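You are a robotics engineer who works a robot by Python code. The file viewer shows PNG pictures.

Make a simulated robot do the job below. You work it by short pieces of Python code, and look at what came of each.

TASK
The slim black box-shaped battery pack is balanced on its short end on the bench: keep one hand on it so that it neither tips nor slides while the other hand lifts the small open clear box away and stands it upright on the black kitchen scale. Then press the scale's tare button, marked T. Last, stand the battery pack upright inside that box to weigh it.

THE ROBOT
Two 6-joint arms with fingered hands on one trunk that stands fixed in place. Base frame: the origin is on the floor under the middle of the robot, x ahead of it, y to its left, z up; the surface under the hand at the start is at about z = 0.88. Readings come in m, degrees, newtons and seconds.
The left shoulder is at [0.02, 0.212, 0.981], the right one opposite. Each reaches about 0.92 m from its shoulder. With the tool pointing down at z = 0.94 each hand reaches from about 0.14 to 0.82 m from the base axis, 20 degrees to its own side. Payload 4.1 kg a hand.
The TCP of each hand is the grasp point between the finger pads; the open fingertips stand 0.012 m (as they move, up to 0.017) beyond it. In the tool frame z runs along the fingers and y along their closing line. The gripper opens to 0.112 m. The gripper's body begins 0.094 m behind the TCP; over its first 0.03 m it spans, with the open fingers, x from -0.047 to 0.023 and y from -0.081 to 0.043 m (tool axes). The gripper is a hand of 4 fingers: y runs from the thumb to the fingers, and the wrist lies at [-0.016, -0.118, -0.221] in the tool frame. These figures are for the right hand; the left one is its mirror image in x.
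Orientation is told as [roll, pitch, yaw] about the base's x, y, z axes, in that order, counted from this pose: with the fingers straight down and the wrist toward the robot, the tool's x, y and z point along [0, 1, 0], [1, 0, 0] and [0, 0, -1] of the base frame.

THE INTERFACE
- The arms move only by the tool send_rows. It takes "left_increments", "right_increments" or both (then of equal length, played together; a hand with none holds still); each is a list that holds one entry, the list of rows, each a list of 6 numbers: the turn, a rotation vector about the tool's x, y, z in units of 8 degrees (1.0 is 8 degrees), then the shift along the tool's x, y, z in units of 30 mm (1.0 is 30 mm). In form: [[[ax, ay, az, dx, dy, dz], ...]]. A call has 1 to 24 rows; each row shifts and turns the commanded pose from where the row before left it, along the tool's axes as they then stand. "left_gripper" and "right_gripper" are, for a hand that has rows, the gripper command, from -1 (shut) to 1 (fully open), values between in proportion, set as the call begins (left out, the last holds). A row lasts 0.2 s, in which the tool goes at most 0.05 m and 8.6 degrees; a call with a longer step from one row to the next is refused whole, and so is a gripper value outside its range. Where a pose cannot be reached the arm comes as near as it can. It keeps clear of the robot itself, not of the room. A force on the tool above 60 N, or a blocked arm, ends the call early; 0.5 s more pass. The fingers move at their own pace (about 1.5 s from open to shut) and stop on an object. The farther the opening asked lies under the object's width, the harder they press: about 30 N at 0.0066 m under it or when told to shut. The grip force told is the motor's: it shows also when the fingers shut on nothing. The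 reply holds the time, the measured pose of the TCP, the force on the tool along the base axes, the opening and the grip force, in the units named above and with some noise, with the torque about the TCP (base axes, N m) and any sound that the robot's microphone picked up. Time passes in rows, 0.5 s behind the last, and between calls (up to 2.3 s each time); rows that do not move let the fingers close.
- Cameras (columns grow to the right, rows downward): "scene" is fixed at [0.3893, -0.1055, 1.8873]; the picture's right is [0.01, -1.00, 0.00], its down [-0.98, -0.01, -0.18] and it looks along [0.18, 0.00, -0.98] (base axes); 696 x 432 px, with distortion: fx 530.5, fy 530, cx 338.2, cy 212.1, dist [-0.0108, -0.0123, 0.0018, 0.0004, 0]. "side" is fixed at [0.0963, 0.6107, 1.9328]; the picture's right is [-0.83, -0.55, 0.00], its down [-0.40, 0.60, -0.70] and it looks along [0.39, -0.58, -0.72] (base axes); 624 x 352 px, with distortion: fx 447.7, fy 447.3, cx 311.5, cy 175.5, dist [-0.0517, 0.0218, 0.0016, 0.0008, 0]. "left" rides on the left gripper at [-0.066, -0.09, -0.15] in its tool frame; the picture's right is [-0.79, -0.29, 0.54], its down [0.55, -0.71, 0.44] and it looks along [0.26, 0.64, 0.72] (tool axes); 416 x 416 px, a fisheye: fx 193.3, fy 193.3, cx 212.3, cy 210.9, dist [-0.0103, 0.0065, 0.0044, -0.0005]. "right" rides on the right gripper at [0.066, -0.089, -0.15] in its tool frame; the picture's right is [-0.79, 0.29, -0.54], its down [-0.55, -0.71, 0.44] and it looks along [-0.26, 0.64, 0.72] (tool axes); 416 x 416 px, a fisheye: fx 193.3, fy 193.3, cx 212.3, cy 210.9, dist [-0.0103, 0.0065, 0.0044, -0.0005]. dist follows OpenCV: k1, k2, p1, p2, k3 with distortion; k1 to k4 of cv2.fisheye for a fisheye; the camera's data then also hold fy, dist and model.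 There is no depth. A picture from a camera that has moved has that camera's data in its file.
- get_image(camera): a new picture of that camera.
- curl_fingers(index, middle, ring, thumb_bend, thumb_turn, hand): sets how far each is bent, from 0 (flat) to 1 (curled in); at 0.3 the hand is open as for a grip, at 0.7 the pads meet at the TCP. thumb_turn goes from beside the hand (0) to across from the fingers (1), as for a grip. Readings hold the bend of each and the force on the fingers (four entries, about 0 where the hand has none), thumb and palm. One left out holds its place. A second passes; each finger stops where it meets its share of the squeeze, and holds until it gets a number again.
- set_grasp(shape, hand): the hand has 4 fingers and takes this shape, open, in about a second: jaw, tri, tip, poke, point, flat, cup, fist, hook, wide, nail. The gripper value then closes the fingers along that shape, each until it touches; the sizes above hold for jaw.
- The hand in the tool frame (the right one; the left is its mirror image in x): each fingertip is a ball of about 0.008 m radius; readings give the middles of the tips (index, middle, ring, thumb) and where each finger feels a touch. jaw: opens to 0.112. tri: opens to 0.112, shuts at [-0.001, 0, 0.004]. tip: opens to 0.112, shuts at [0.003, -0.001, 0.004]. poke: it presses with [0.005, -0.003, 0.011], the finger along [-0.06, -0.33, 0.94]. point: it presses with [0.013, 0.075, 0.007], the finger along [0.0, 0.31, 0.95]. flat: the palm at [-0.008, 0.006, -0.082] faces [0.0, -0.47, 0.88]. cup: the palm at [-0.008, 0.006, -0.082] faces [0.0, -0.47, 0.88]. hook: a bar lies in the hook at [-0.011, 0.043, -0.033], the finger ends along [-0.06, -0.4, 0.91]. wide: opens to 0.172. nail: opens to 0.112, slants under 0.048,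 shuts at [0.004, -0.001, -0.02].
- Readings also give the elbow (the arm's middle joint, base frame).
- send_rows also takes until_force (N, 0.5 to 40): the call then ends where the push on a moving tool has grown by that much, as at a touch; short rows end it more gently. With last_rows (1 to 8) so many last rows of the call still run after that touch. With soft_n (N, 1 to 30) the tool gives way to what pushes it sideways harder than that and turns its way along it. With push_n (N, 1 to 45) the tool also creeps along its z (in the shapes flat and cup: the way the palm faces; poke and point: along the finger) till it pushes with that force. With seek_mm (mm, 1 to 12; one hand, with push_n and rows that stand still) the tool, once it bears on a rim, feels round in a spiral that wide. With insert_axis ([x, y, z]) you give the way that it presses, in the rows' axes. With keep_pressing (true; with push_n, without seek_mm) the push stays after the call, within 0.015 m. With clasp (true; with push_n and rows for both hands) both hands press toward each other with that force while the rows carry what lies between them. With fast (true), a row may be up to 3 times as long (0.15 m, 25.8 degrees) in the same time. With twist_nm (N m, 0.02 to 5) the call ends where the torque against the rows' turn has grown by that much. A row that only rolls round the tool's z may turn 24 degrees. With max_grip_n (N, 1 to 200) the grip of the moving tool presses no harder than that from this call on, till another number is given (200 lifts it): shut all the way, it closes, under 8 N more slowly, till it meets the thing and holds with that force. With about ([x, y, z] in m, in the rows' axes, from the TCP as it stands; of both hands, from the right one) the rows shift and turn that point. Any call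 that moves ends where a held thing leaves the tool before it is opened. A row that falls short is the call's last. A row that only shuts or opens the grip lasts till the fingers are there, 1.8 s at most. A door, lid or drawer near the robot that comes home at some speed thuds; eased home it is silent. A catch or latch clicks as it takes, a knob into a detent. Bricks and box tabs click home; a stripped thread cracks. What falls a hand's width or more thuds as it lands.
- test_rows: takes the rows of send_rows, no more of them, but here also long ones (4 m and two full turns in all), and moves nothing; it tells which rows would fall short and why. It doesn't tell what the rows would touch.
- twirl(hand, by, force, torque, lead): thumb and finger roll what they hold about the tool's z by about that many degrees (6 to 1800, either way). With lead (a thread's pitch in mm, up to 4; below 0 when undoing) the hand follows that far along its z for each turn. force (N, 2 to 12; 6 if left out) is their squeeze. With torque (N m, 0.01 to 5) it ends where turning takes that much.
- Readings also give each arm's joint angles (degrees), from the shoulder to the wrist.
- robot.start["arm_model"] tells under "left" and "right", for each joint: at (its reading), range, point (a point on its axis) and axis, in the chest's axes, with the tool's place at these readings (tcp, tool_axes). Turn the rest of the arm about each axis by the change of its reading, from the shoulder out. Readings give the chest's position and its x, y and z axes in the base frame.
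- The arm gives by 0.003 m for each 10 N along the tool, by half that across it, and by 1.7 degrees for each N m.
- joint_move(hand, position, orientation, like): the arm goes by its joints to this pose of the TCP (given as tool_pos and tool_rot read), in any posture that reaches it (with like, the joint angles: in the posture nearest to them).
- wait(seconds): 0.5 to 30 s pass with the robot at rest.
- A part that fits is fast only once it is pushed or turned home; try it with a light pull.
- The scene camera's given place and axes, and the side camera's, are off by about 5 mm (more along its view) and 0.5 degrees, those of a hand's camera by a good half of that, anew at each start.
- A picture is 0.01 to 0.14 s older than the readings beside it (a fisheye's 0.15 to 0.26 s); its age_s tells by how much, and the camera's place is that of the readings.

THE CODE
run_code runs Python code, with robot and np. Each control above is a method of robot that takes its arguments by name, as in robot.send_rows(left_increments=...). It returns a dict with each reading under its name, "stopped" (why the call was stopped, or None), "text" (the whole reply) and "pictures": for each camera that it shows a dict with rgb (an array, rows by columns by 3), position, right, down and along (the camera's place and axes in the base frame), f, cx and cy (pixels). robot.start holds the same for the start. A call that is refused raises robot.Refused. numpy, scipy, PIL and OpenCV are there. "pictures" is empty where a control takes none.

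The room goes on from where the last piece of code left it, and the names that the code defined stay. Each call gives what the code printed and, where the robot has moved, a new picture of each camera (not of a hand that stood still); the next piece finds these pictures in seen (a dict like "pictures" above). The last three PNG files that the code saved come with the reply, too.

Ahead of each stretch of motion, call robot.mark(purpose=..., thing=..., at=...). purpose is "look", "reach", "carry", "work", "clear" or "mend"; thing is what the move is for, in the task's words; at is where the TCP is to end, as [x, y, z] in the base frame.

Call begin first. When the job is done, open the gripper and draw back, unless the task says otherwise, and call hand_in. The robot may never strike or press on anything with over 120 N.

Request:
begin()

```text
The code runs in /workdir/runs/start0.
time_s: 0.0
left_tool_pos: [0.4495, 0.1157, 1.1293]
left_tool_rot: [0.1, 0.0, -6.3]
left_wrist_force: [0.0, 1.5, 0.0]
left_ft_torque: [-0.05, -0.03, 0.02]
left_gripper_width: 0.1115
left_grasp_force: 0.2
left_shape: jaw
left_bend: [0.3, 0.3, 0.3, 0.3, 0.97]
left_finger forces: [0.1, 0.1, 0.1, 0.0, 0.1, 0.1]
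left_fingertips: [[-0.0125, 0.0633, 0.0038], [0.0113, 0.0647, 0.0047], [0.0339, 0.0637, -0.0003], [0.0005, -0.0642, 0.0018]]
left_joint angles: [-38.4, 6.1, 0.0, 108.1, -43.5, 51.3, 49.0]
left_elbow: [0.078, 0.2923, 1.3422]
right_tool_pos: [0.4444, -0.2726, 1.1992]
right_tool_rot: [0.1, 0.0, -6.3]
right_wrist_force: [0.2, -0.7, 0.2]
right_ft_torque: [0.0, 0.01, -0.01]
right_gripper_width: 0.1115
right_grasp_force: 0.1
right_shape: jaw
right_bend: [0.3, 0.3, 0.3, 0.3, 0.97]
right_finger forces: [0.1, 0.0, 0.1, 0.0, 0.0, 0.0]
right_fingertips: [[0.012, 0.0628, 0.0035], [-0.0115, 0.064, 0.0038], [-0.0345, 0.0642, 0.0003], [0.0004, -0.0637, 0.0015]]
right_joint angles: [-25.3, -0.7, 0.0, 93.3, -38.3, 64.6, 34.6]
right_elbow: [0.0521, -0.3287, 1.3339]
chest position: [0.0005, 0.0001, 0.9806]
chest axes: [[1.0, 0.0, 0.0], [0.0, 1.0, 0.0], [0.0, 0.0, 1.0]]
at 0 s; pictures: scene, right, left, side
```

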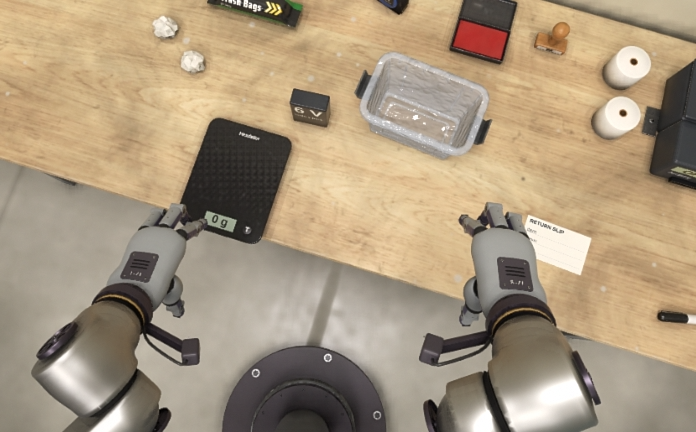

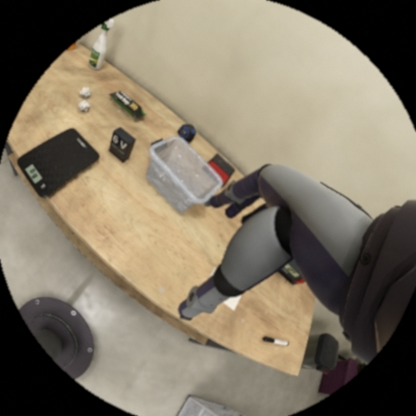

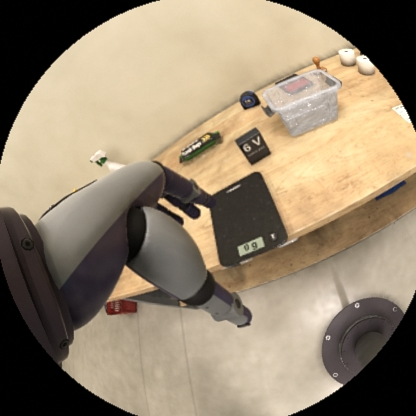

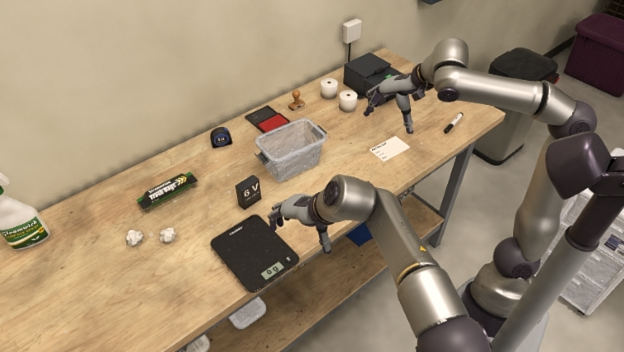

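```python
import numpy as np, cv2, os, json
from PIL import Image
print(robot.start.keys())
P=robot.start['pictures']
for k,v in P.items():
    print(k,{kk:(vv if kk!='rgb' else vv.shape) for kk,vv in v.items()})
print(robot.start['arm_model'])
print(robot.start.get('text'))
def crop(pic,x0,y0,x1,y1,s,name):
    im=pic['rgb'] if isinstance(pic,dict) else pic
    c=Image.fromarray(np.asarray(im)[y0:y1,x0:x1]).resize(((x1-x0)*s,(y1-y0)*s),Image.BICUBIC)
    c.save(name)
crop(P['scene'],270,30,510,180,5,'a.png')
crop(P['side'],200,100,350,300,5,'b.png')
crop(P['scene'],170,100,320,260,6,'c.png')
```

```text
dict_keys(['stopped', 'text', 'time_s', 'left_tool_pos', 'left_tool_rot', 'left_wrist_force', 'left_ft_torque', 'left_gripper_width', 'left_grasp_force', 'left_shape', 'left_bend', 'left_finger forces', 'left_fingertips', 'left_joint angles', 'left_elbow', 'right_tool_pos', 'right_tool_rot', 'right_wrist_force', 'right_ft_torque', 'right_gripper_width', 'right_grasp_force', 'right_shape', 'right_bend', 'right_finger forces', 'right_fingertips', 'right_joint angles', 'right_elbow', 'chest position', 'chest axes', 'pictures', 'arm_model'])
scene {'position': array([ 0.3893, -0.1055,  1.8873]), 'right': array([ 0.0144, -0.9999,  0.    ]), 'down': array([-0.9835, -0.0142, -0.1805]), 'along': array([ 0.1804,  0.0026, -0.9836]), 'f': 530.5, 'cx': 338.2, 'cy': 212.1, 'fy': 530.0, 'dist': array([-0.0108, -0.0123,  0.0018,  0.0004,  0.    ]), 'model': 'radial', 'age_s': 0.069, 'rgb': (432, 696, 3)}
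right {'position': array([ 0.3648, -0.1968,  1.3507]), 'right': array([ 0.196 , -0.8197,  0.5382]), 'down': array([-0.7668, -0.4702, -0.4369]), 'along': array([ 0.6112, -0.3271, -0.7207]), 'f': 193.3, 'cx': 212.3, 'cy': 210.9, 'fy': 193.3, 'dist': array([-0.0103,  0.0065,  0.0044, -0.0005]), 'model': 'fisheye', 'age_s': 0.182, 'rgb': (416, 416, 3)}
left {'position': array([0.3524, 0.0586, 1.2783]), 'right': array([-0.3713, -0.756 , -0.5391]), 'down': array([-0.6453,  0.6276, -0.4356]), 'along': array([ 0.6676,  0.1861, -0.7208]), 'f': 193.3, 'cx': 212.3, 'cy': 210.9, 'fy': 193.3, 'dist': array([-0.0103,  0.0065,  0.0044, -0.0005]), 'model': 'fisheye', 'age_s': 0.208, 'rgb': (416, 416, 3)}
side {'position': array([0.0963, 0.6107, 1.9328]), 'right': array([-0.832 , -0.5547,  0.    ]), 'down': array([-0.3981,  0.5971, -0.6965]), 'along': array([ 0.3863, -0.5795, -0.7176]), 'f': 447.7, 'cx': 311.5, 'cy': 175.5, 'fy': 447.3, 'dist': array([-0.0517,  0.0218,  0.0016,  0.0008,  0.    ]), 'model': 'radial', 'age_s': 0.083, 'rgb': (352, 624, 3)}
{'left': {'at': [-38.37, 6.11, 0.0, 108.08, -43.46, 51.34, 49.01], 'range': [[-129.0, 129.0], [-84.0, 118.0], [0.0, 0.0], [2.0, 147.0], [-164.0, 164.0], [-115.0, 115.0], [-172.0, 172.0]], 'point': [[0.02, 0.1566, -0.1514], [0.02, 0.2119, 0.0], [0.0293, 0.2431, 0.1068], [0.0794, 0.2933, 0.3602], [0.1553, 0.2356, 0.3773], [0.3339, 0.1438, 0.3693], [0.3757, 0.1392, 0.3134]], 'axis': [[0.0, 0.3429, 0.9394], [0.6208, 0.7365, -0.2688], [0.0, 0.0, 0.0], [0.6208, 0.7365, -0.2688], [-0.7152, 0.6724, 0.1907], [0.6716, 0.5854, 0.4542], [-0.5981, 0.0665, 0.7987]], 'slides': [False, False, False, False, False, False, False], 'tcp': [0.4495, 0.1144, 0.1479], 'tool_axes': [[0.1104, 0.9939, 0.0], [0.9939, -0.1104, -0.0001], [-0.0001, 0.0, -1.0]]}, 'right':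 {'at': [-25.26, -0.74, 0.0, 93.25, -38.26, 64.59, 34.59], 'range': [[-129.0, 129.0], [-84.0, 118.0], [0.0, 0.0], [2.0, 147.0], [-164.0, 164.0], [-115.0, 115.0], [-172.0, 172.0]], 'point': [[0.02, -0.1566, -0.1514], [0.02, -0.2119, 0.0], [0.0187, -0.2508, 0.1047], [0.0485, -0.3271, 0.3547], [0.1312, -0.3015, 0.3984], [0.3262, -0.2765, 0.4399], [0.368, -0.2811, 0.3839]], 'axis': [[0.0, 0.3429, -0.9394], [-0.4268, 0.8495, 0.3101], [0.0, 0.0, 0.0], [-0.4268, 0.8495, 0.3101], [0.9035, 0.4156, 0.1049], [-0.3597, 0.8683, -0.3416], [0.5982, -0.0663, -0.7986]], 'slides': [False, False, False, False, False, False, False], 'tcp': [0.4455, -0.2731, 0.2185], 'tool_axes': [[0.1104, 0.9939, 0.0001], [0.9939, -0.1104, 0.0], [0.0, 0.0001, -1.0]]}}
time_s: 0.0
left_tool_pos: [0.4495, 0.1157, 1.1293]
left_tool_rot: [0.1, 0.0, -6.3]
left_wrist_force: [0.0, 1.5, 0.0]
left_ft_torque: [-0.05, -0.03, 0.02]
left_gripper_width: 0.1115
left_grasp_force: 0.2
left_shape: jaw
left_bend: [0.3, 0.3, 0.3, 0.3, 0.97]
left_finger forces: [0.1, 0.1, 0.1, 0.0, 0.1, 0.1]
left_fingertips: [[-0.0125, 0.0633, 0.0038], [0.0113, 0.0647, 0.0047], [0.0339, 0.0637, -0.0003], [0.0005, -0.0642, 0.0018]]
left_joint angles: [-38.4, 6.1, 0.0, 108.1, -43.5, 51.3, 49.0]
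left_elbow: [0.078, 0.2923, 1.3422]
right_tool_pos: [0.4444, -0.2726, 1.1992]
right_tool_rot: [0.1, 0.0, -6.3]
right_wrist_force: [0.2, -0.7, 0.2]
right_ft_torque: [0.0, 0.01, -0.01]
right_gripper_width: 0.1115
right_grasp_force: 0.1
right_shape: jaw
right_bend: [0.3, 0.3, 0.3, 0.3, 0.97]
right_finger forces: [0.1, 0.0, 0.1, 0.0, 0.0, 0.0]
right_fingertips: [[0.012, 0.0628, 0.0035], [-0.0115, 0.064, 0.0038], [-0.0345, 0.0642, 0.0003], [0.0004, -0.0637, 0.0015]]
right_joint angles: [-25.3, -0.7, 0.0, 93.3, -38.3, 64.6, 34.6]
right_elbow: [0.0521, -0.3287, 1.3339]
chest position: [0.0005, 0.0001, 0.9806]
chest axes: [[1.0, 0.0, 0.0], [0.0, 1.0, 0.0], [0.0, 0.0, 1.0]]
at 0 s; pictures: a.png, b.png, c.png
```

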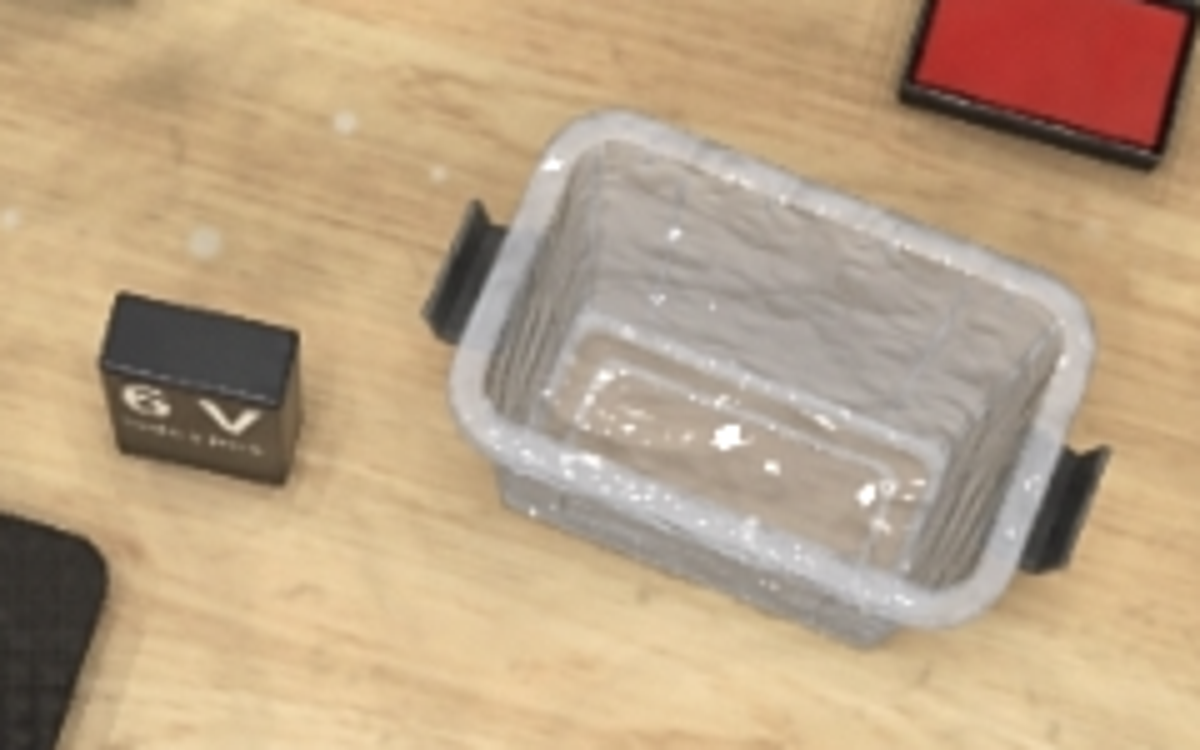

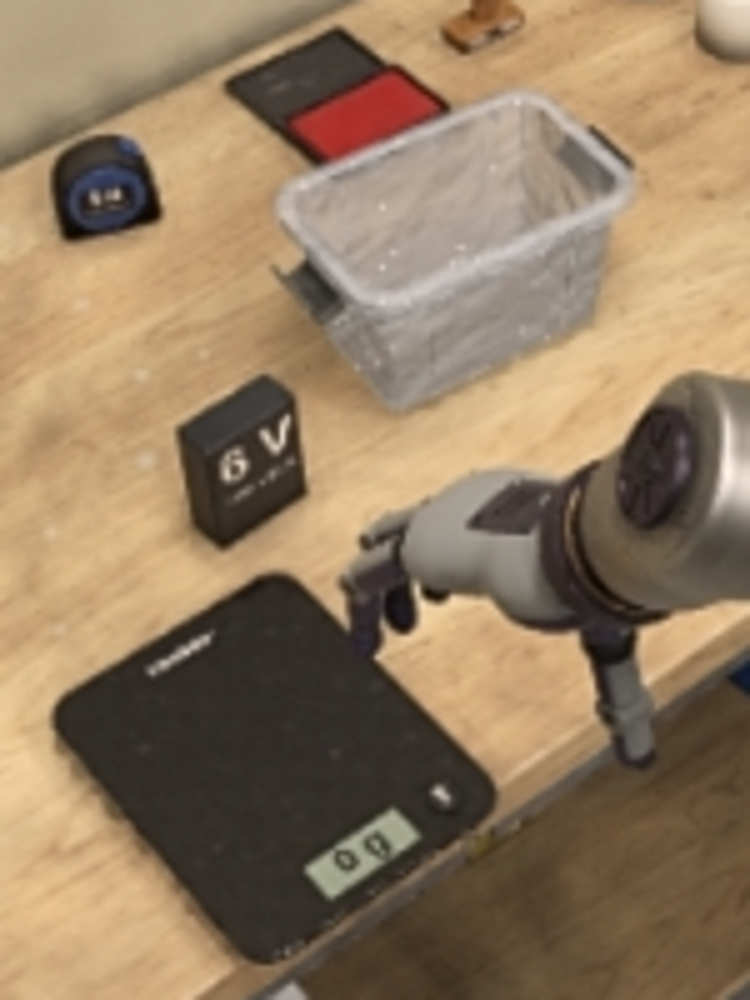

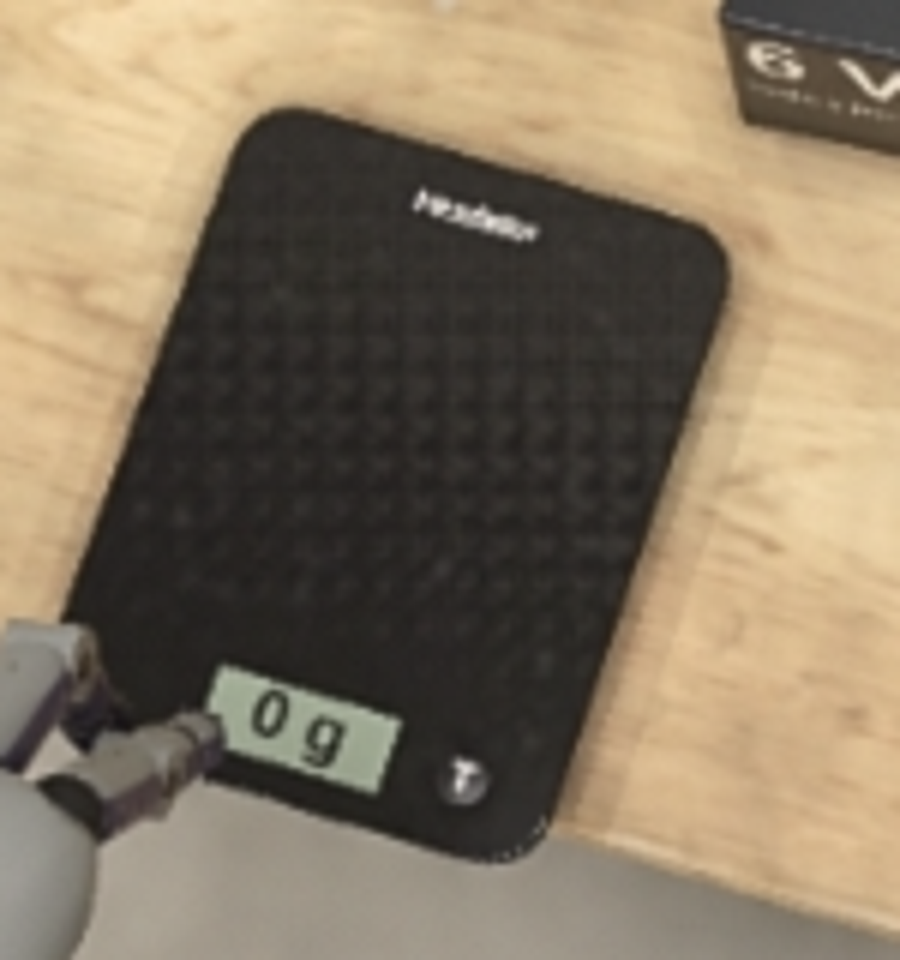

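```python
from scipy.spatial.transform import Rotation as Rot
from scipy.optimize import least_squares
def camR(p): return np.array([p['right'],p['down'],p['along']])
def ray(p,u,v):
    K=np.array([[p['f'],0,p['cx']],[0,p['fy'],p['cy']],[0,0,1]])
    pt=np.array([[[u,v]]],float)
    if p['model']=='fisheye':
        xd=np.array([(u-p['cx'])/p['f'],(v-p['cy'])/p['fy']]); td=np.linalg.norm(xd); th=td; k=p['dist']
        for i in range(30): th=td/(1+k[0]*th**2+k[1]*th**4+k[2]*th**6+k[3]*th**8)
        d=np.r_[xd/max(td,1e-9)*np.sin(th),np.cos(th)]
    else:
        x=cv2.undistortPoints(pt,K,np.array(p['dist']))[0,0]; d=np.r_[x,1]
    d=camR(p).T@d
    return np.array(p['position']),d/np.linalg.norm(d)
def proj(p,X):
    X=np.atleast_2d(X); c=(X-p['position'])@camR(p).T
    if p['model']=='fisheye':
        r=np.hypot(c[:,0],c[:,1]); th=np.arctan2(r,c[:,2]); k=p['dist']
        td=th*(1+k[0]*th**2+k[1]*th**4+k[2]*th**6+k[3]*th**8)
        x=c[:,0]/r*td;y=c[:,1]/r*td
    else:
        k1,k2,p1,p2,k3=p['dist']; a=c[:,0]/c[:,2];b=c[:,1]/c[:,2];r2=a*a+b*b
        s=1+k1*r2+k2*r2**2+k3*r2**3
        x=a*s+2*p1*a*b+p2*(r2+2*a*a); y=b*s+p1*(r2+2*b*b)+2*p2*a*b
    return np.c_[x*p['f']+p['cx'],y*p['fy']+p['cy']]
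def onz(p,u,v,z):
    o,d=ray(p,u,v); return o+d*(z-o[2])/d[2]
def tri(obs):
    A=np.zeros((3,3));b=np.zeros(3)
    for p,u,v in obs:
        o,d=ray(p,u,v); M=np.eye(3)-np.outer(d,d);A+=M;b+=M@o
    X=np.linalg.solve(A,b)
    return X.round(4),[ (proj(p,X)[0]-[u,v]).round(1).tolist() for p,u,v in obs]
def up(x,y,x0,y0,s): return ((x+.5)/s-.5+x0,(y+.5)/s-.5+y0)
crop(P['left'],190,60,360,280,5,'a.png')
crop(P['right'],10,110,240,230,5,'b.png')
crop(P['side'],225,110,335,220,9,'c.png')
```

```text
at 0 s; pictures: a.png, b.png, c.png
```

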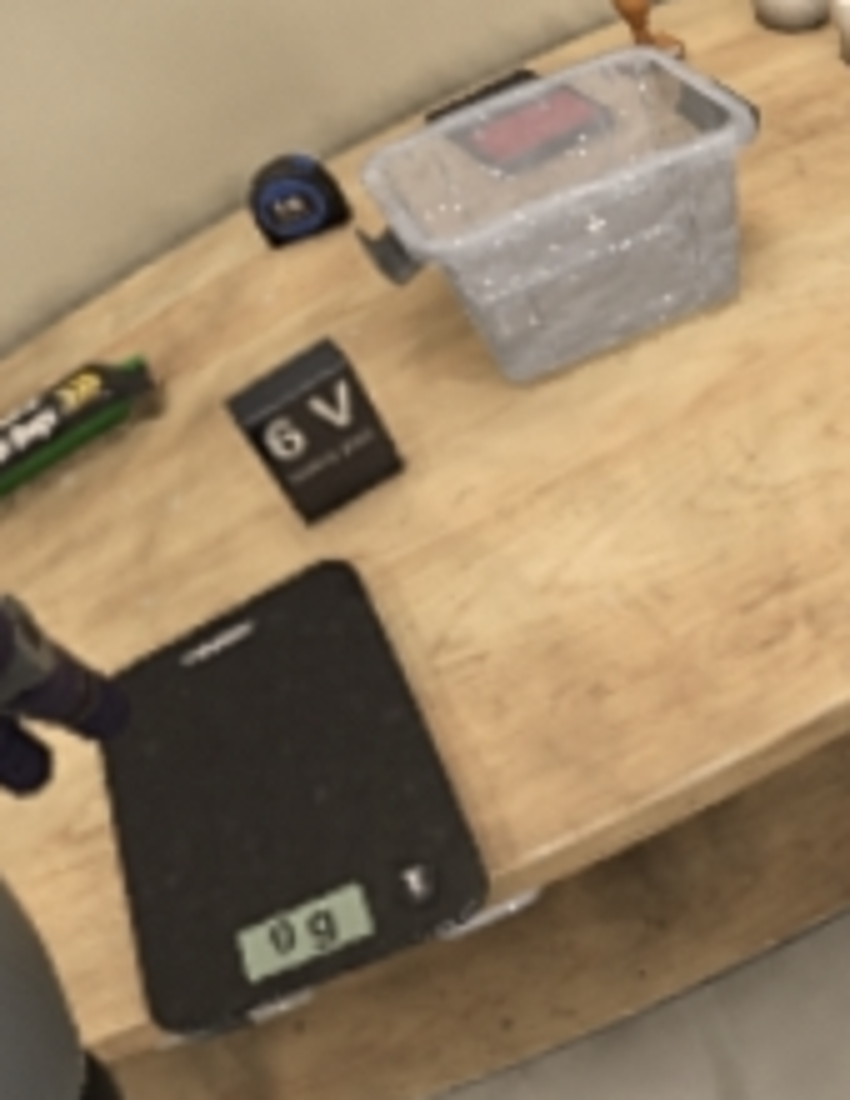

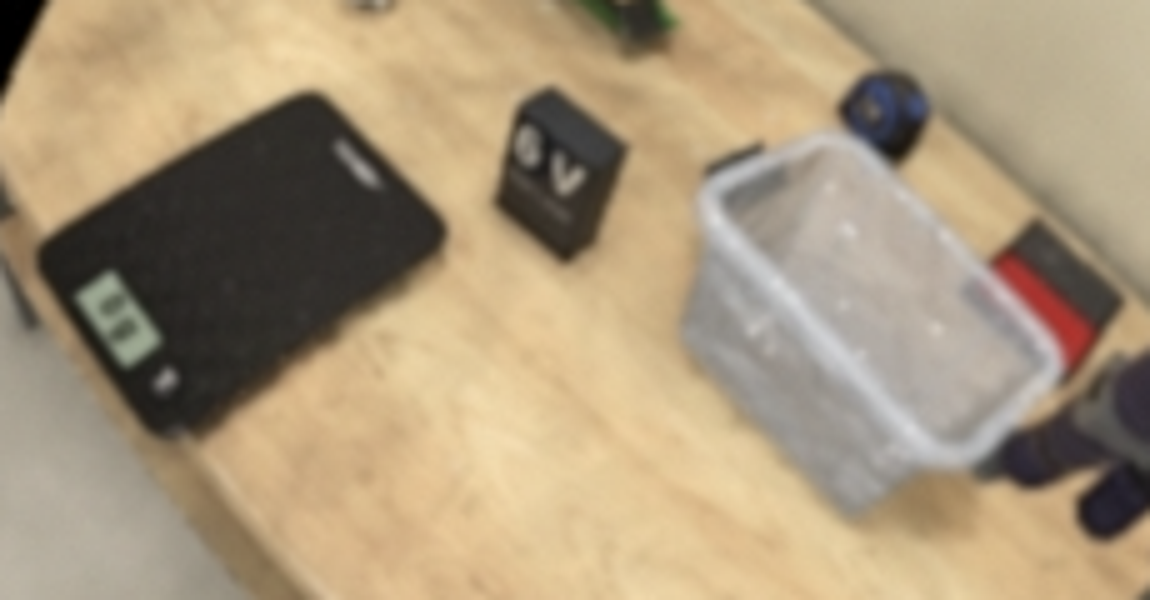

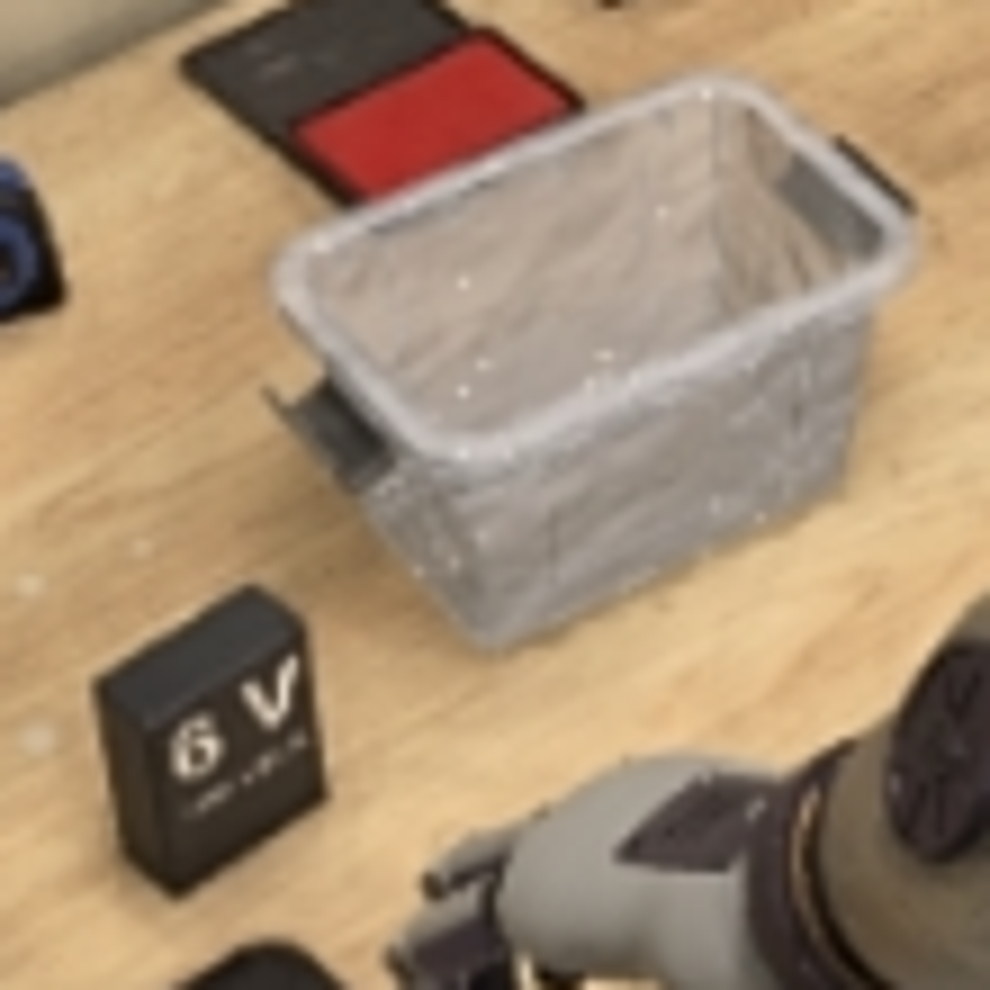

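```python
S=lambda x,y:('scene',)+up(x,y,270,30,5)
S2=lambda x,y:('scene',)+up(x,y,170,100,6)
D=lambda x,y:('side',)+up(x,y,225,110,9)
D2=lambda x,y:('side',)+up(x,y,200,100,5)
L=lambda x,y:('left',)+up(x,y,190,60,5)
Rr=lambda x,y:('right',)+up(x,y,10,110,5)
obs={
'bTFL':[S(120,293),D(93,685),L(226,402),Rr(551,86)],
'bTFR':[S(299,332),D(252,583),L(329,337),Rr(629,146)],
'bTNR':[S(281,405),D(303,620),L(346,363),Rr(606,167)],
'bTNL':[S(101,366),D(143,728),L(247,430),Rr(521,103)],
'bBNL':[S(120,451),D(177,899),L(309,524),Rr(496,203)],
'bBNR':[S(286,486),D(328,799),L(405,466),Rr(566,263)],
'T':[S2(463,779),D2(442,796),L(416,882),Rr(166,380)],
'dTL':[S2(223,665),D2(305,870),L(238,928),Rr(111,270)],
'dTR':[S2(402,718),D2(393,810),L(360,882),Rr(162,340)],
'dBR':[S2(380,795),D2(421,838),L(375,932),Rr(128,368)],
'dBL':[D2(332,900),L(250,982),Rr(77,298)],
'logo':[S2(476,216),D2(181,654),L(218,643),Rr(359,163)],
}
for k,o in obs.items():
    print(k,*tri([(P[c],u,v) for c,u,v in o]))
def adj(p,d):
    q=dict(p); R=Rot.from_rotvec(d[3:]).as_matrix()
    q['position']=p['position']+d[:3]
    for k in('right','down','along'): q[k]=R@p[k]
    return q
def bundle(P,obs,known={}):
    cams=list(P); names=list(obs)
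    X0=np.array([tri([(P[c],u,v) for c,u,v in obs[n]])[0] for n in names])
    def f(x):
        Q={c:adj(P[c],x[6*i:6*i+6]) for i,c in enumerate(cams)}
        X=x[6*len(cams):].reshape(-1,3); r=[]
        for n,Xi in zip(names,X):
            for c,u,v in obs[n]: r+=list((proj(Q[c],Xi)[0]-[u,v])/0.4)
        for n,(Xi,o) in known.items():
            for c,u,v in o: r+=list((proj(Q[c],Xi)[0]-[u,v])/1.0)
        for i,c in enumerate(cams):
            s=1 if c in('scene','side') else .55
            r+=list(x[6*i:6*i+3]/(0.004*s))+list(x[6*i+3:6*i+6]/(np.radians(.35)*s))
        return np.array(r)
    s=least_squares(f,np.r_[np.zeros(6*len(cams)),X0.ravel()],x_scale=0.001)
    Q={c:adj(P[c],s.x[6*i:6*i+6]) for i,c in enumerate(cams)}
    return Q,dict(zip(names,s.x[6*len(cams):].reshape(-1,3))),s
Q,X,s=bundle(P,obs)
print(s.cost,s.x[:24].reshape(4,6).round(4))
for k,o in obs.items():
    print(k,*tri([(Q[c],u,v) for c,u,v in o]))
```

```text
bTFL [ 0.7908 -0.0165  0.964 ] [[-0.3, 0.2], [-0.8, -2.1], [0.5, 0.8], [-1.0, 0.8]]
bTFR [ 0.7757 -0.0822  0.9659] [[-0.8, 0.1], [-0.6, -2.3], [0.3, 0.8], [-0.9, 1.2]]
bTNR [ 0.7503 -0.0774  0.9648] [[-0.1, -1.3], [-0.7, -1.9], [0.9, 0.2], [-2.2, 1.3]]
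bTNL [ 0.7639 -0.0113  0.9629] [[0.2, -0.5], [-0.5, -1.9], [-0.3, 0.4], [-1.5, 1.5]]
bBNL [ 0.7624 -0.0111  0.8787] [[0.1, -0.7], [-0.8, -2.2], [0.3, 0.8], [-1.4, 1.3]]
bBNR [ 0.7479 -0.0762  0.8793] [[-0.7, -0.5], [-0.8, -2.4], [0.3, 0.9], [-1.1, 1.5]]
T [0.5384 0.0696 0.8919] [[0.3, -1.2], [-1.1, -1.3], [-0.4, 0.2], [-1.4, 2.4]]
dTL [0.5736 0.1482 0.892 ] [[0.1, -1.0], [-1.4, -1.8], [0.1, 0.8], [-1.3, 2.0]]
dTR [0.5575 0.0902 0.8886] [[0.5, -0.8], [-1.2, -1.4], [-0.5, 0.3], [-1.3, 2.2]]
dBR [0.5335 0.0965 0.888 ] [[0.3, -1.2], [-1.1, -1.1], [-0.2, -0.1], [-1.5, 2.2]]
dBL [0.5506 0.1554 0.8891] [[-1.6, -1.1], [0.3, -0.3], [-1.2, 1.7]]
logo [0.7228 0.074  0.8932] [[0.1, -0.5], [-1.2, -1.9], [0.3, 0.3], [-1.5, 1.5]]
22.562190022811713 [[ 0.0023  0.0001 -0.0025 -0.0007 -0.002   0.0032]
 [-0.0035  0.      0.0012  0.0002  0.0016  0.0019]
 [ 0.0028 -0.0002 -0.0008  0.0012 -0.0001 -0.0011]
 [-0.0001  0.0006  0.0014 -0.0033 -0.0053  0.0004]]
bTFL [ 0.7922 -0.0166  0.9662] [[-0.1, 0.5], [-0.1, 0.0], [0.2, 0.2], [0.4, -0.4]]
bTFR [ 0.7775 -0.0823  0.9677] [[-0.5, 0.5], [0.0, -0.2], [-0.0, 0.2], [0.5, -0.0]]
bTNR [ 0.752  -0.0775  0.9667] [[0.2, -0.8], [-0.0, 0.2], [0.6, -0.4], [-0.7, -0.1]]
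bTNL [ 0.7651 -0.0114  0.9653] [[0.4, -0.1], [0.3, 0.2], [-0.6, -0.1], [-0.0, 0.2]]
bBNL [ 0.7634 -0.0113  0.8818] [[0.2, -0.1], [0.0, -0.1], [0.1, 0.3], [-0.1, -0.1]]
bBNR [ 0.7492 -0.0763  0.8821] [[-0.5, 0.1], [-0.0, -0.4], [0.1, 0.3], [0.2, 0.1]]
T [0.5389 0.0686 0.8971] [[0.0, -0.1], [0.1, 0.1], [-0.2, -0.2], [-0.1, 0.2]]
dTL [0.5739 0.1467 0.8969] [[-0.2, -0.0], [-0.1, -0.4], [0.1, 0.5], [0.1, 0.1]]
dTR [0.5578 0.0891 0.8937] [[0.2, 0.3], [-0.0, -0.0], [-0.4, -0.1], [-0.0, 0.2]]
dBR [0.5339 0.0953 0.8933] [[-0.0, -0.1], [0.1, 0.2], [-0.0, -0.4], [-0.2, 0.1]]
dBL [0.5499 0.1538 0.8951] [[0.0, 0.2], [0.3, -0.3], [-0.1, -0.2]]
logo [0.7233 0.0735 0.8969] [[0.1, 0.2], [-0.1, -0.0], [0.0, -0.1], [-0.1, 0.0]]
at 0 s; pictures: none, as the robot has not moved
```

```python
def rrect(cx,cy,yaw,a,b,r,z,n=8):
    pts=[]
    for sx,sy,t0 in((1,1,0),(-1,1,90),(-1,-1,180),(1,-1,270)):
        for t in np.radians(np.linspace(t0,t0+90,n)):
            pts.append([sx*(a-r)+r*np.cos(t),sy*(b-r)+r*np.sin(t)])
    pts=np.array(pts+[pts[0]]); 
    pts=np.concatenate([np.linspace(pts[i],pts[i+1],6,endpoint=False) for i in range(len(pts)-1)]+[pts[:1]])
    c,s=np.cos(np.radians(yaw)),np.sin(np.radians(yaw))
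    return np.c_[cx+c*pts[:,0]-s*pts[:,1],cy+s*pts[:,0]+c*pts[:,1],np.full(len(pts),z)]
def sdf(Xw,cx,cy,yaw,a,b,r):
    c,s=np.cos(np.radians(yaw)),np.sin(np.radians(yaw)); d=Xw[:2]-[cx,cy]
    q=np.abs([c*d[0]+s*d[1],-s*d[0]+c*d[1]])-[a-r,b-r]
    return np.linalg.norm(np.maximum(q,0))+min(q.max(),0)-r
def overlay(p,curves,x0,y0,x1,y1,s,name=None):
    im=np.array(Image.fromarray(np.asarray(p['rgb'])[y0:y1,x0:x1]).resize(((x1-x0)*s,(y1-y0)*s),Image.BICUBIC))
    cols=[(255,0,0),(0,200,0),(0,0,255),(255,0,255),(0,200,200),(255,128,0)]
    for i,c in enumerate(curves):
        uv=(proj(p,c)-[x0,y0]+.5)*s-.5
        if len(uv)==1: cv2.circle(im,tuple(int(round(t)) for t in uv[0]),4,cols[i%6],1)
        else: cv2.polylines(im,[uv.round().astype(np.int32)],False,cols[i%6],1,cv2.LINE_AA)
    if name: Image.fromarray(im).save(name)
    return im
# rim centreline points
rim=[S(615,125),S(700,155),S(800,193),S(900,234),S(1000,272),S(1065,305),S(1075,360),S(1040,470),S(1005,565),S(940,608),S(800,555),S(700,515),S(600,475),S(490,425),S(468,380),S(510,270),S(550,165),
D(290,278),D(400,212),D(550,147),D(710,85),D(800,143),D(893,240),D(800,305),D(650,378),D(470,455),D(380,375),
L(372,175),L(500,110),L(640,55),L(700,85),L(742,125),L(600,190),L(440,248),L(400,215),
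Rr(710,200),Rr(770,168),Rr(838,143),Rr(940,243),Rr(1052,360),Rr(1010,410),Rr(950,455),Rr(830,340)]
def f(x): return [sdf(onz(Q[c],u,v,x[6]),*x[:6]) for c,u,v in rim]
s=least_squares(f,[.73,-.25,-20,.06,.1,.02,.99],x_scale=[.01,.01,3,.01,.01,.01,.01]); print(s.x.round(4),np.round(s.fun,4))
bx=s.x
for c,u,v in [S(503,505),S(870,648),D(487,655),D(843,490),L(517,385),L(740,298),Rr(683,335),Rr(855,522)]:
    print(c,onz(Q[c],u,v,.881).round(4))
sc=[S2(290,106),S2(500,165),S2(680,218),S2(731,275),S2(650,530),S2(560,810),S2(500,864),S2(350,823),S2(75,590),S2(150,385),S2(232,155)]
def f(x): return [sdf(onz(Q['scene'],u,v,.896),*x[:6]) for c,u,v in sc]
s=least_squares(f,[.63,.1,-16,.11,.08,.02],x_scale=[.01,.01,3,.01,.01,.01]); print(s.x.round(4),np.round(s.fun,4))
scx=s.x
cur=[rrect(*bx),rrect(*bx[:3],bx[3]+.006,bx[4]+.006,bx[5]+.006,bx[6]),rrect(*bx[:3],.043,.075,.008,.881),rrect(*scx,.896)]
overlay(Q['scene'],cur,170,30,510,260,4,'a.png')
overlay(Q['side'],cur,200,100,350,300,5,'b.png')
overlay(Q['left'],cur,190,60,360,280,5,'c.png');
```

```text
[ 7.56300e-01 -2.53000e-01 -2.11232e+01  6.24000e-02  9.82000e-02
  2.06000e-02  9.98000e-01] [ 0.0033  0.0026  0.0024  0.0011  0.001   0.0003 -0.0007  0.0013  0.0015
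  0.001   0.0004 -0.0001 -0.0006 -0.0016  0.0012  0.0022  0.0036 -0.0009
  0.0002 -0.0001  0.     -0.0007 -0.0019 -0.0005  0.0006  0.0008 -0.0049
  0.001  -0.002   0.0045  0.0028 -0.0003  0.0009 -0.0021  0.0002  0.0013
 -0.0015 -0.0016 -0.0085 -0.0034 -0.0034  0.0001  0.0005]
scene [ 0.7434 -0.1634  0.881 ]
scene [ 0.6872 -0.3078  0.881 ]
side [ 0.744  -0.1624  0.881 ]
side [ 0.6837 -0.3053  0.881 ]
left [ 0.7445 -0.1641  0.881 ]
left [ 0.6837 -0.3066  0.881 ]
right [ 0.7467 -0.1641  0.881 ]
right [ 0.6869 -0.3107  0.881 ]
[  0.636    0.0966 -15.4948   0.1094   0.0846   0.0171] [ 0.0005  0.0001 -0.0005 -0.0004  0.      0.0004 -0.0002  0.0002  0.0002
 -0.0003 -0.    ]
at 0 s; pictures: a.png, b.png, c.png
```

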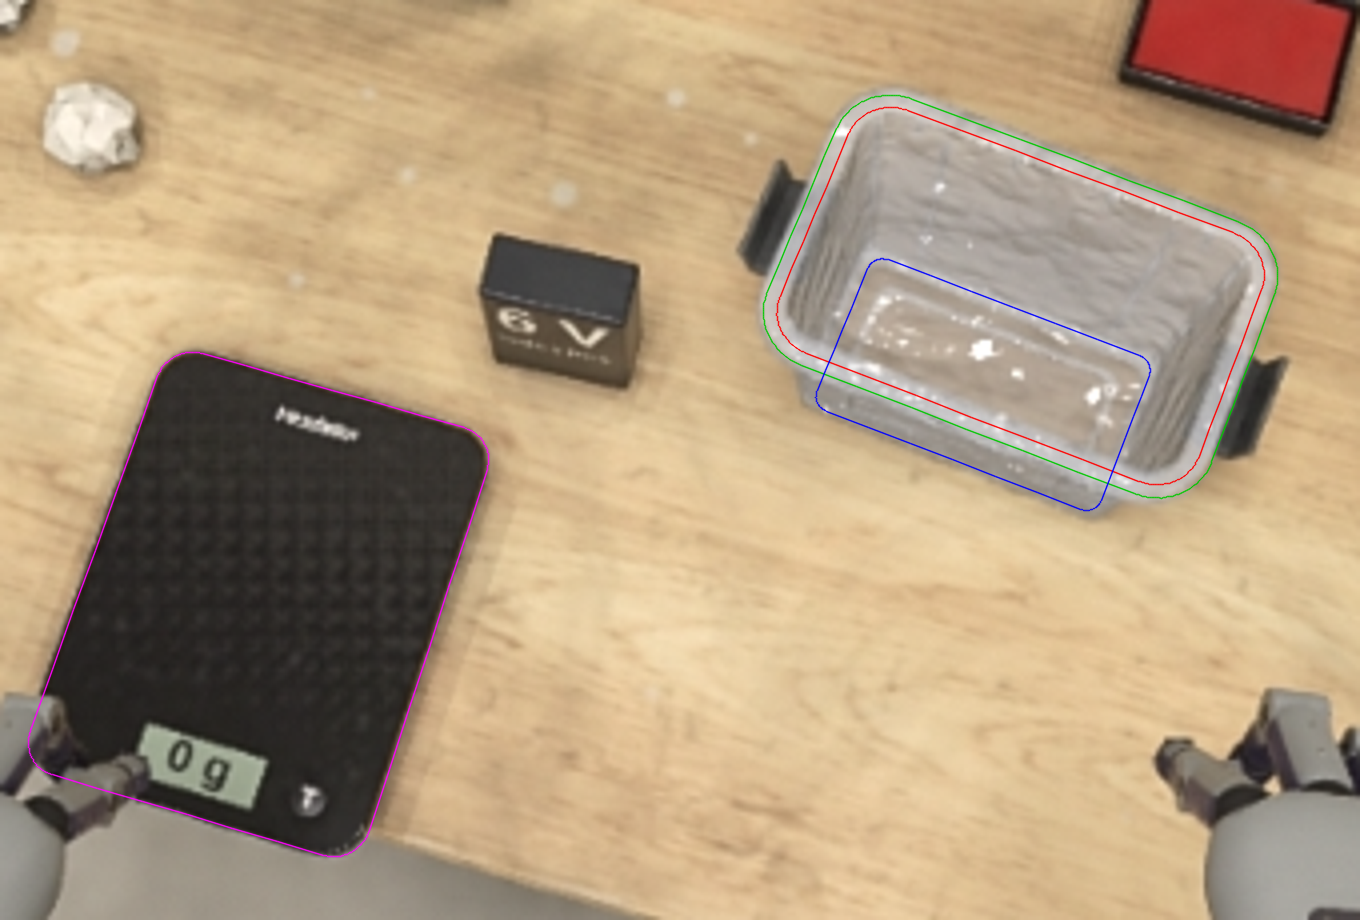

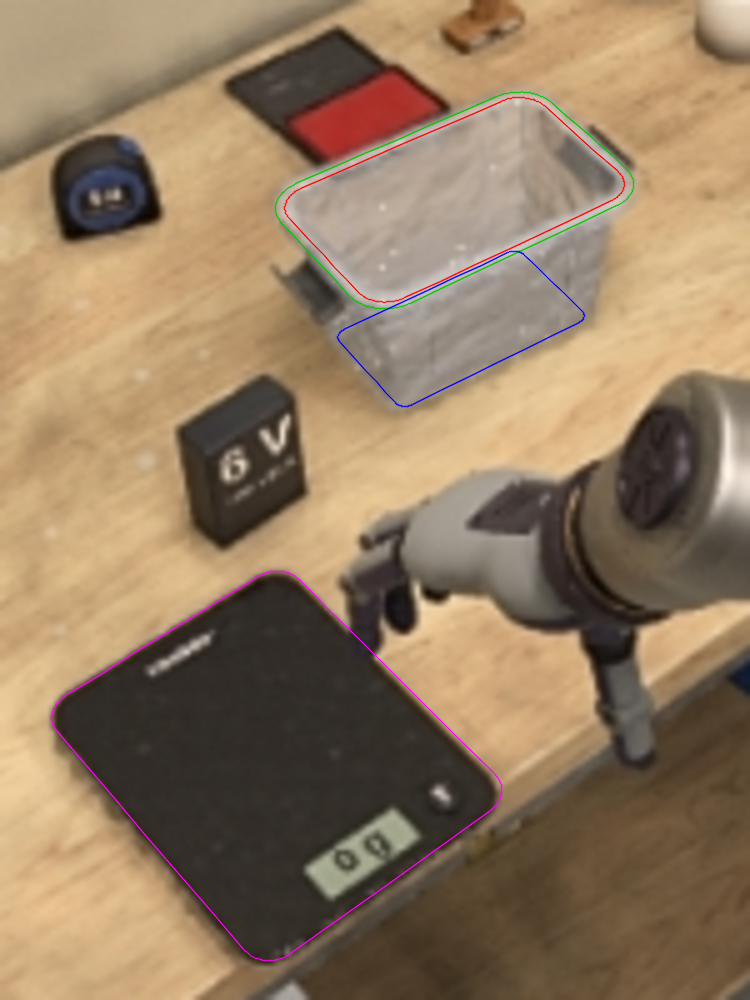

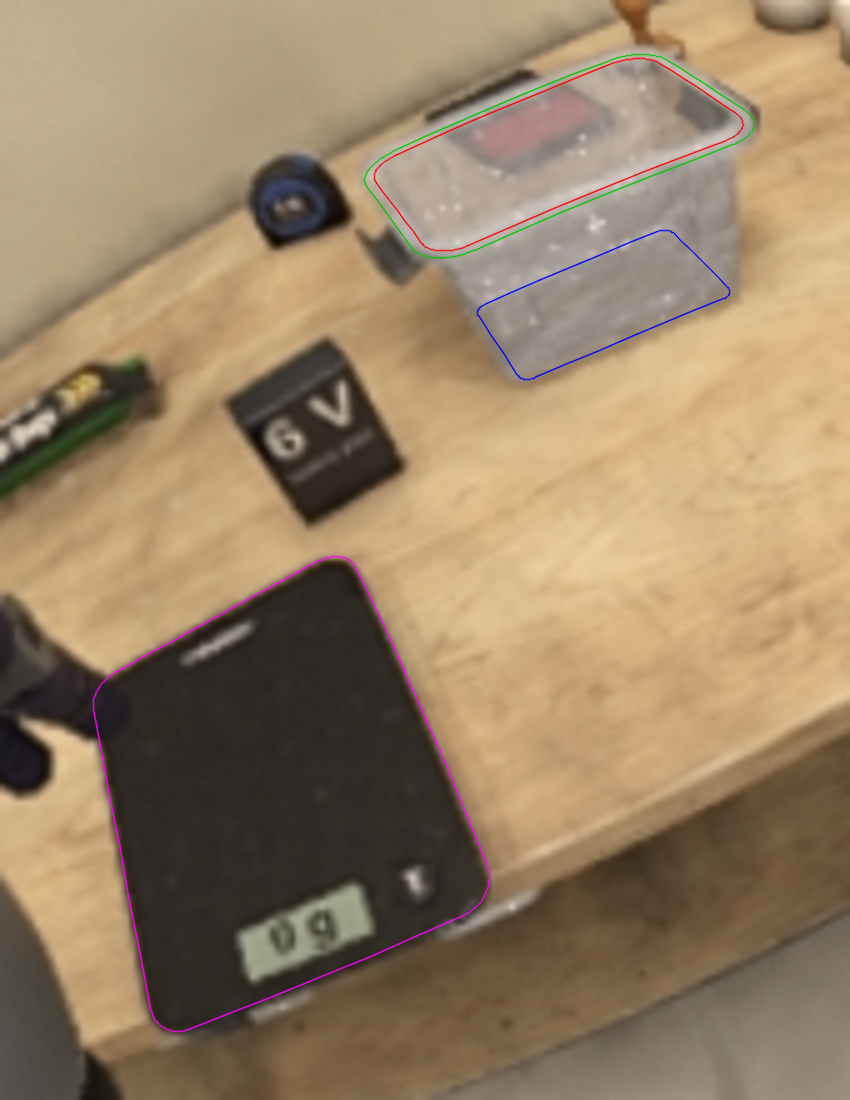

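```python
AM=robot.start['arm_model']; CH=np.array([0.0005,0.0001,0.9806])
R0=np.array([[0,1,0],[1,0,0],[0,0,-1.]]).T
def RPY(r,p,y): return Rot.from_euler('xyz',[r,p,y],degrees=True).as_matrix()@R0
def toRPY(R): return Rot.from_matrix(R@R0.T).as_euler('xyz',degrees=True)
def rv(a,deg): a=np.array(a,float); return Rot.from_rotvec(a/np.linalg.norm(a)*np.radians(deg)).as_matrix()
def fk(h,q):
    m=AM[h]; R=np.eye(3); t=np.zeros(3); pts=[]; ax=[]
    for i in range(7):
        p=np.array(m['point'][i]); a=np.array(m['axis'][i])
        pts.append(R@p+t+CH); ax.append(R@a)
        if i==2: continue
        Ri=rv(a,q[i]-m['at'][i]); t=t+R@(p-Ri@p); R=R@Ri
    U,_,Vt=np.linalg.svd(np.array(m['tool_axes']).T)
    return R@np.array(m['tcp'])+t+CH, R@U@Vt, np.array(pts), np.array(ax)
def ik(h,p,R,q0=None):
    m=AM[h]; q=np.array(m['at'] if q0 is None else q0,float); idx=[0,1,3,4,5,6]
    rg=np.array(m['range'])
    for it in range(80):
        pp,RR,pts,ax=fk(h,q)
        e=np.r_[p-pp,0.25*Rot.from_matrix(R@RR.T).as_rotvec()]
        if np.linalg.norm(e)<2e-5: break
        J=np.array([np.r_[np.cross(ax[i],pp-pts[i]),0.25*ax[i]] for i in idx]).T
        dq=np.degrees(J.T@np.linalg.solve(J@J.T+1e-5*np.eye(6),e)); dq*=min(1,12/np.abs(dq).max())
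        q[idx]+=dq; q=np.clip(q,rg[:,0],rg[:,1])
    return q,np.linalg.norm(e)
for h in('left','right'):
    p,R,pts,ax=fk(h,AM[h]['at']); print(h,((pts-p)@R).round(3),(ax@R).round(2))
    for e in(2,10,15,20,25,30,40):
        q=np.array(AM[h]['at']);q[3]=e; p,R,pts,ax=fk(h,q); print(e,np.linalg.norm(pts[5]-pts[1]).round(4),end='; ')
    print()
cur=[]
for h in('left','right'):
    p,R,pts,ax=fk(h,AM[h]['at']); cur.append(np.vstack([pts[[1,2,3,4,5,6]],p]))
    for t in robot.start[h+'_fingertips']: cur.append(robot.start[h+'_tool_pos']+R@np.array(t))
overlay(Q['scene'],cur,20,180,620,432,2,'a.png')
overlay(Q['side'],cur,260,30,620,352,4,'b.png')
crop(P['left'],0,130,270,400,4,'c.png')
```

```text
left [[-0.005 -0.432  0.299]
 [ 0.049 -0.438  0.148]
 [ 0.082 -0.432  0.041]
 [ 0.137 -0.388 -0.212]
 [ 0.088 -0.306 -0.229]
 [ 0.016 -0.118 -0.221]
 [ 0.017 -0.076 -0.165]] [[ 0.34 -0.04 -0.94]
 [ 0.8   0.54  0.27]
 [ 0.    0.    0.  ]
 [ 0.8   0.54  0.27]
 [ 0.59 -0.79 -0.19]
 [ 0.66  0.6  -0.45]
 [ 0.   -0.6  -0.8 ]]
2 0.6581; 10 0.6642; 15 0.6664; 20 0.6673; 25 0.667; 30 0.6655; 40 0.6587; 
right [[ 0.069 -0.436  0.37 ]
 [ 0.014 -0.43   0.219]
 [-0.025 -0.427  0.114]
 [-0.097 -0.389 -0.136]
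 [-0.063 -0.309 -0.18 ]
 [-0.017 -0.118 -0.221]
 [-0.016 -0.076 -0.165]] [[ 0.34 -0.04  0.94]
 [ 0.8  -0.52 -0.31]
 [ 0.    0.    0.  ]
 [ 0.8  -0.52 -0.31]
 [ 0.51  0.85 -0.1 ]
 [ 0.82 -0.45  0.34]
 [ 0.    0.6   0.8 ]]
2 0.6581; 10 0.6638; 15 0.6658; 20 0.6666; 25 0.6661; 30 0.6643; 40 0.6572;
at 0 s; pictures: a.png, b.png, c.png
```

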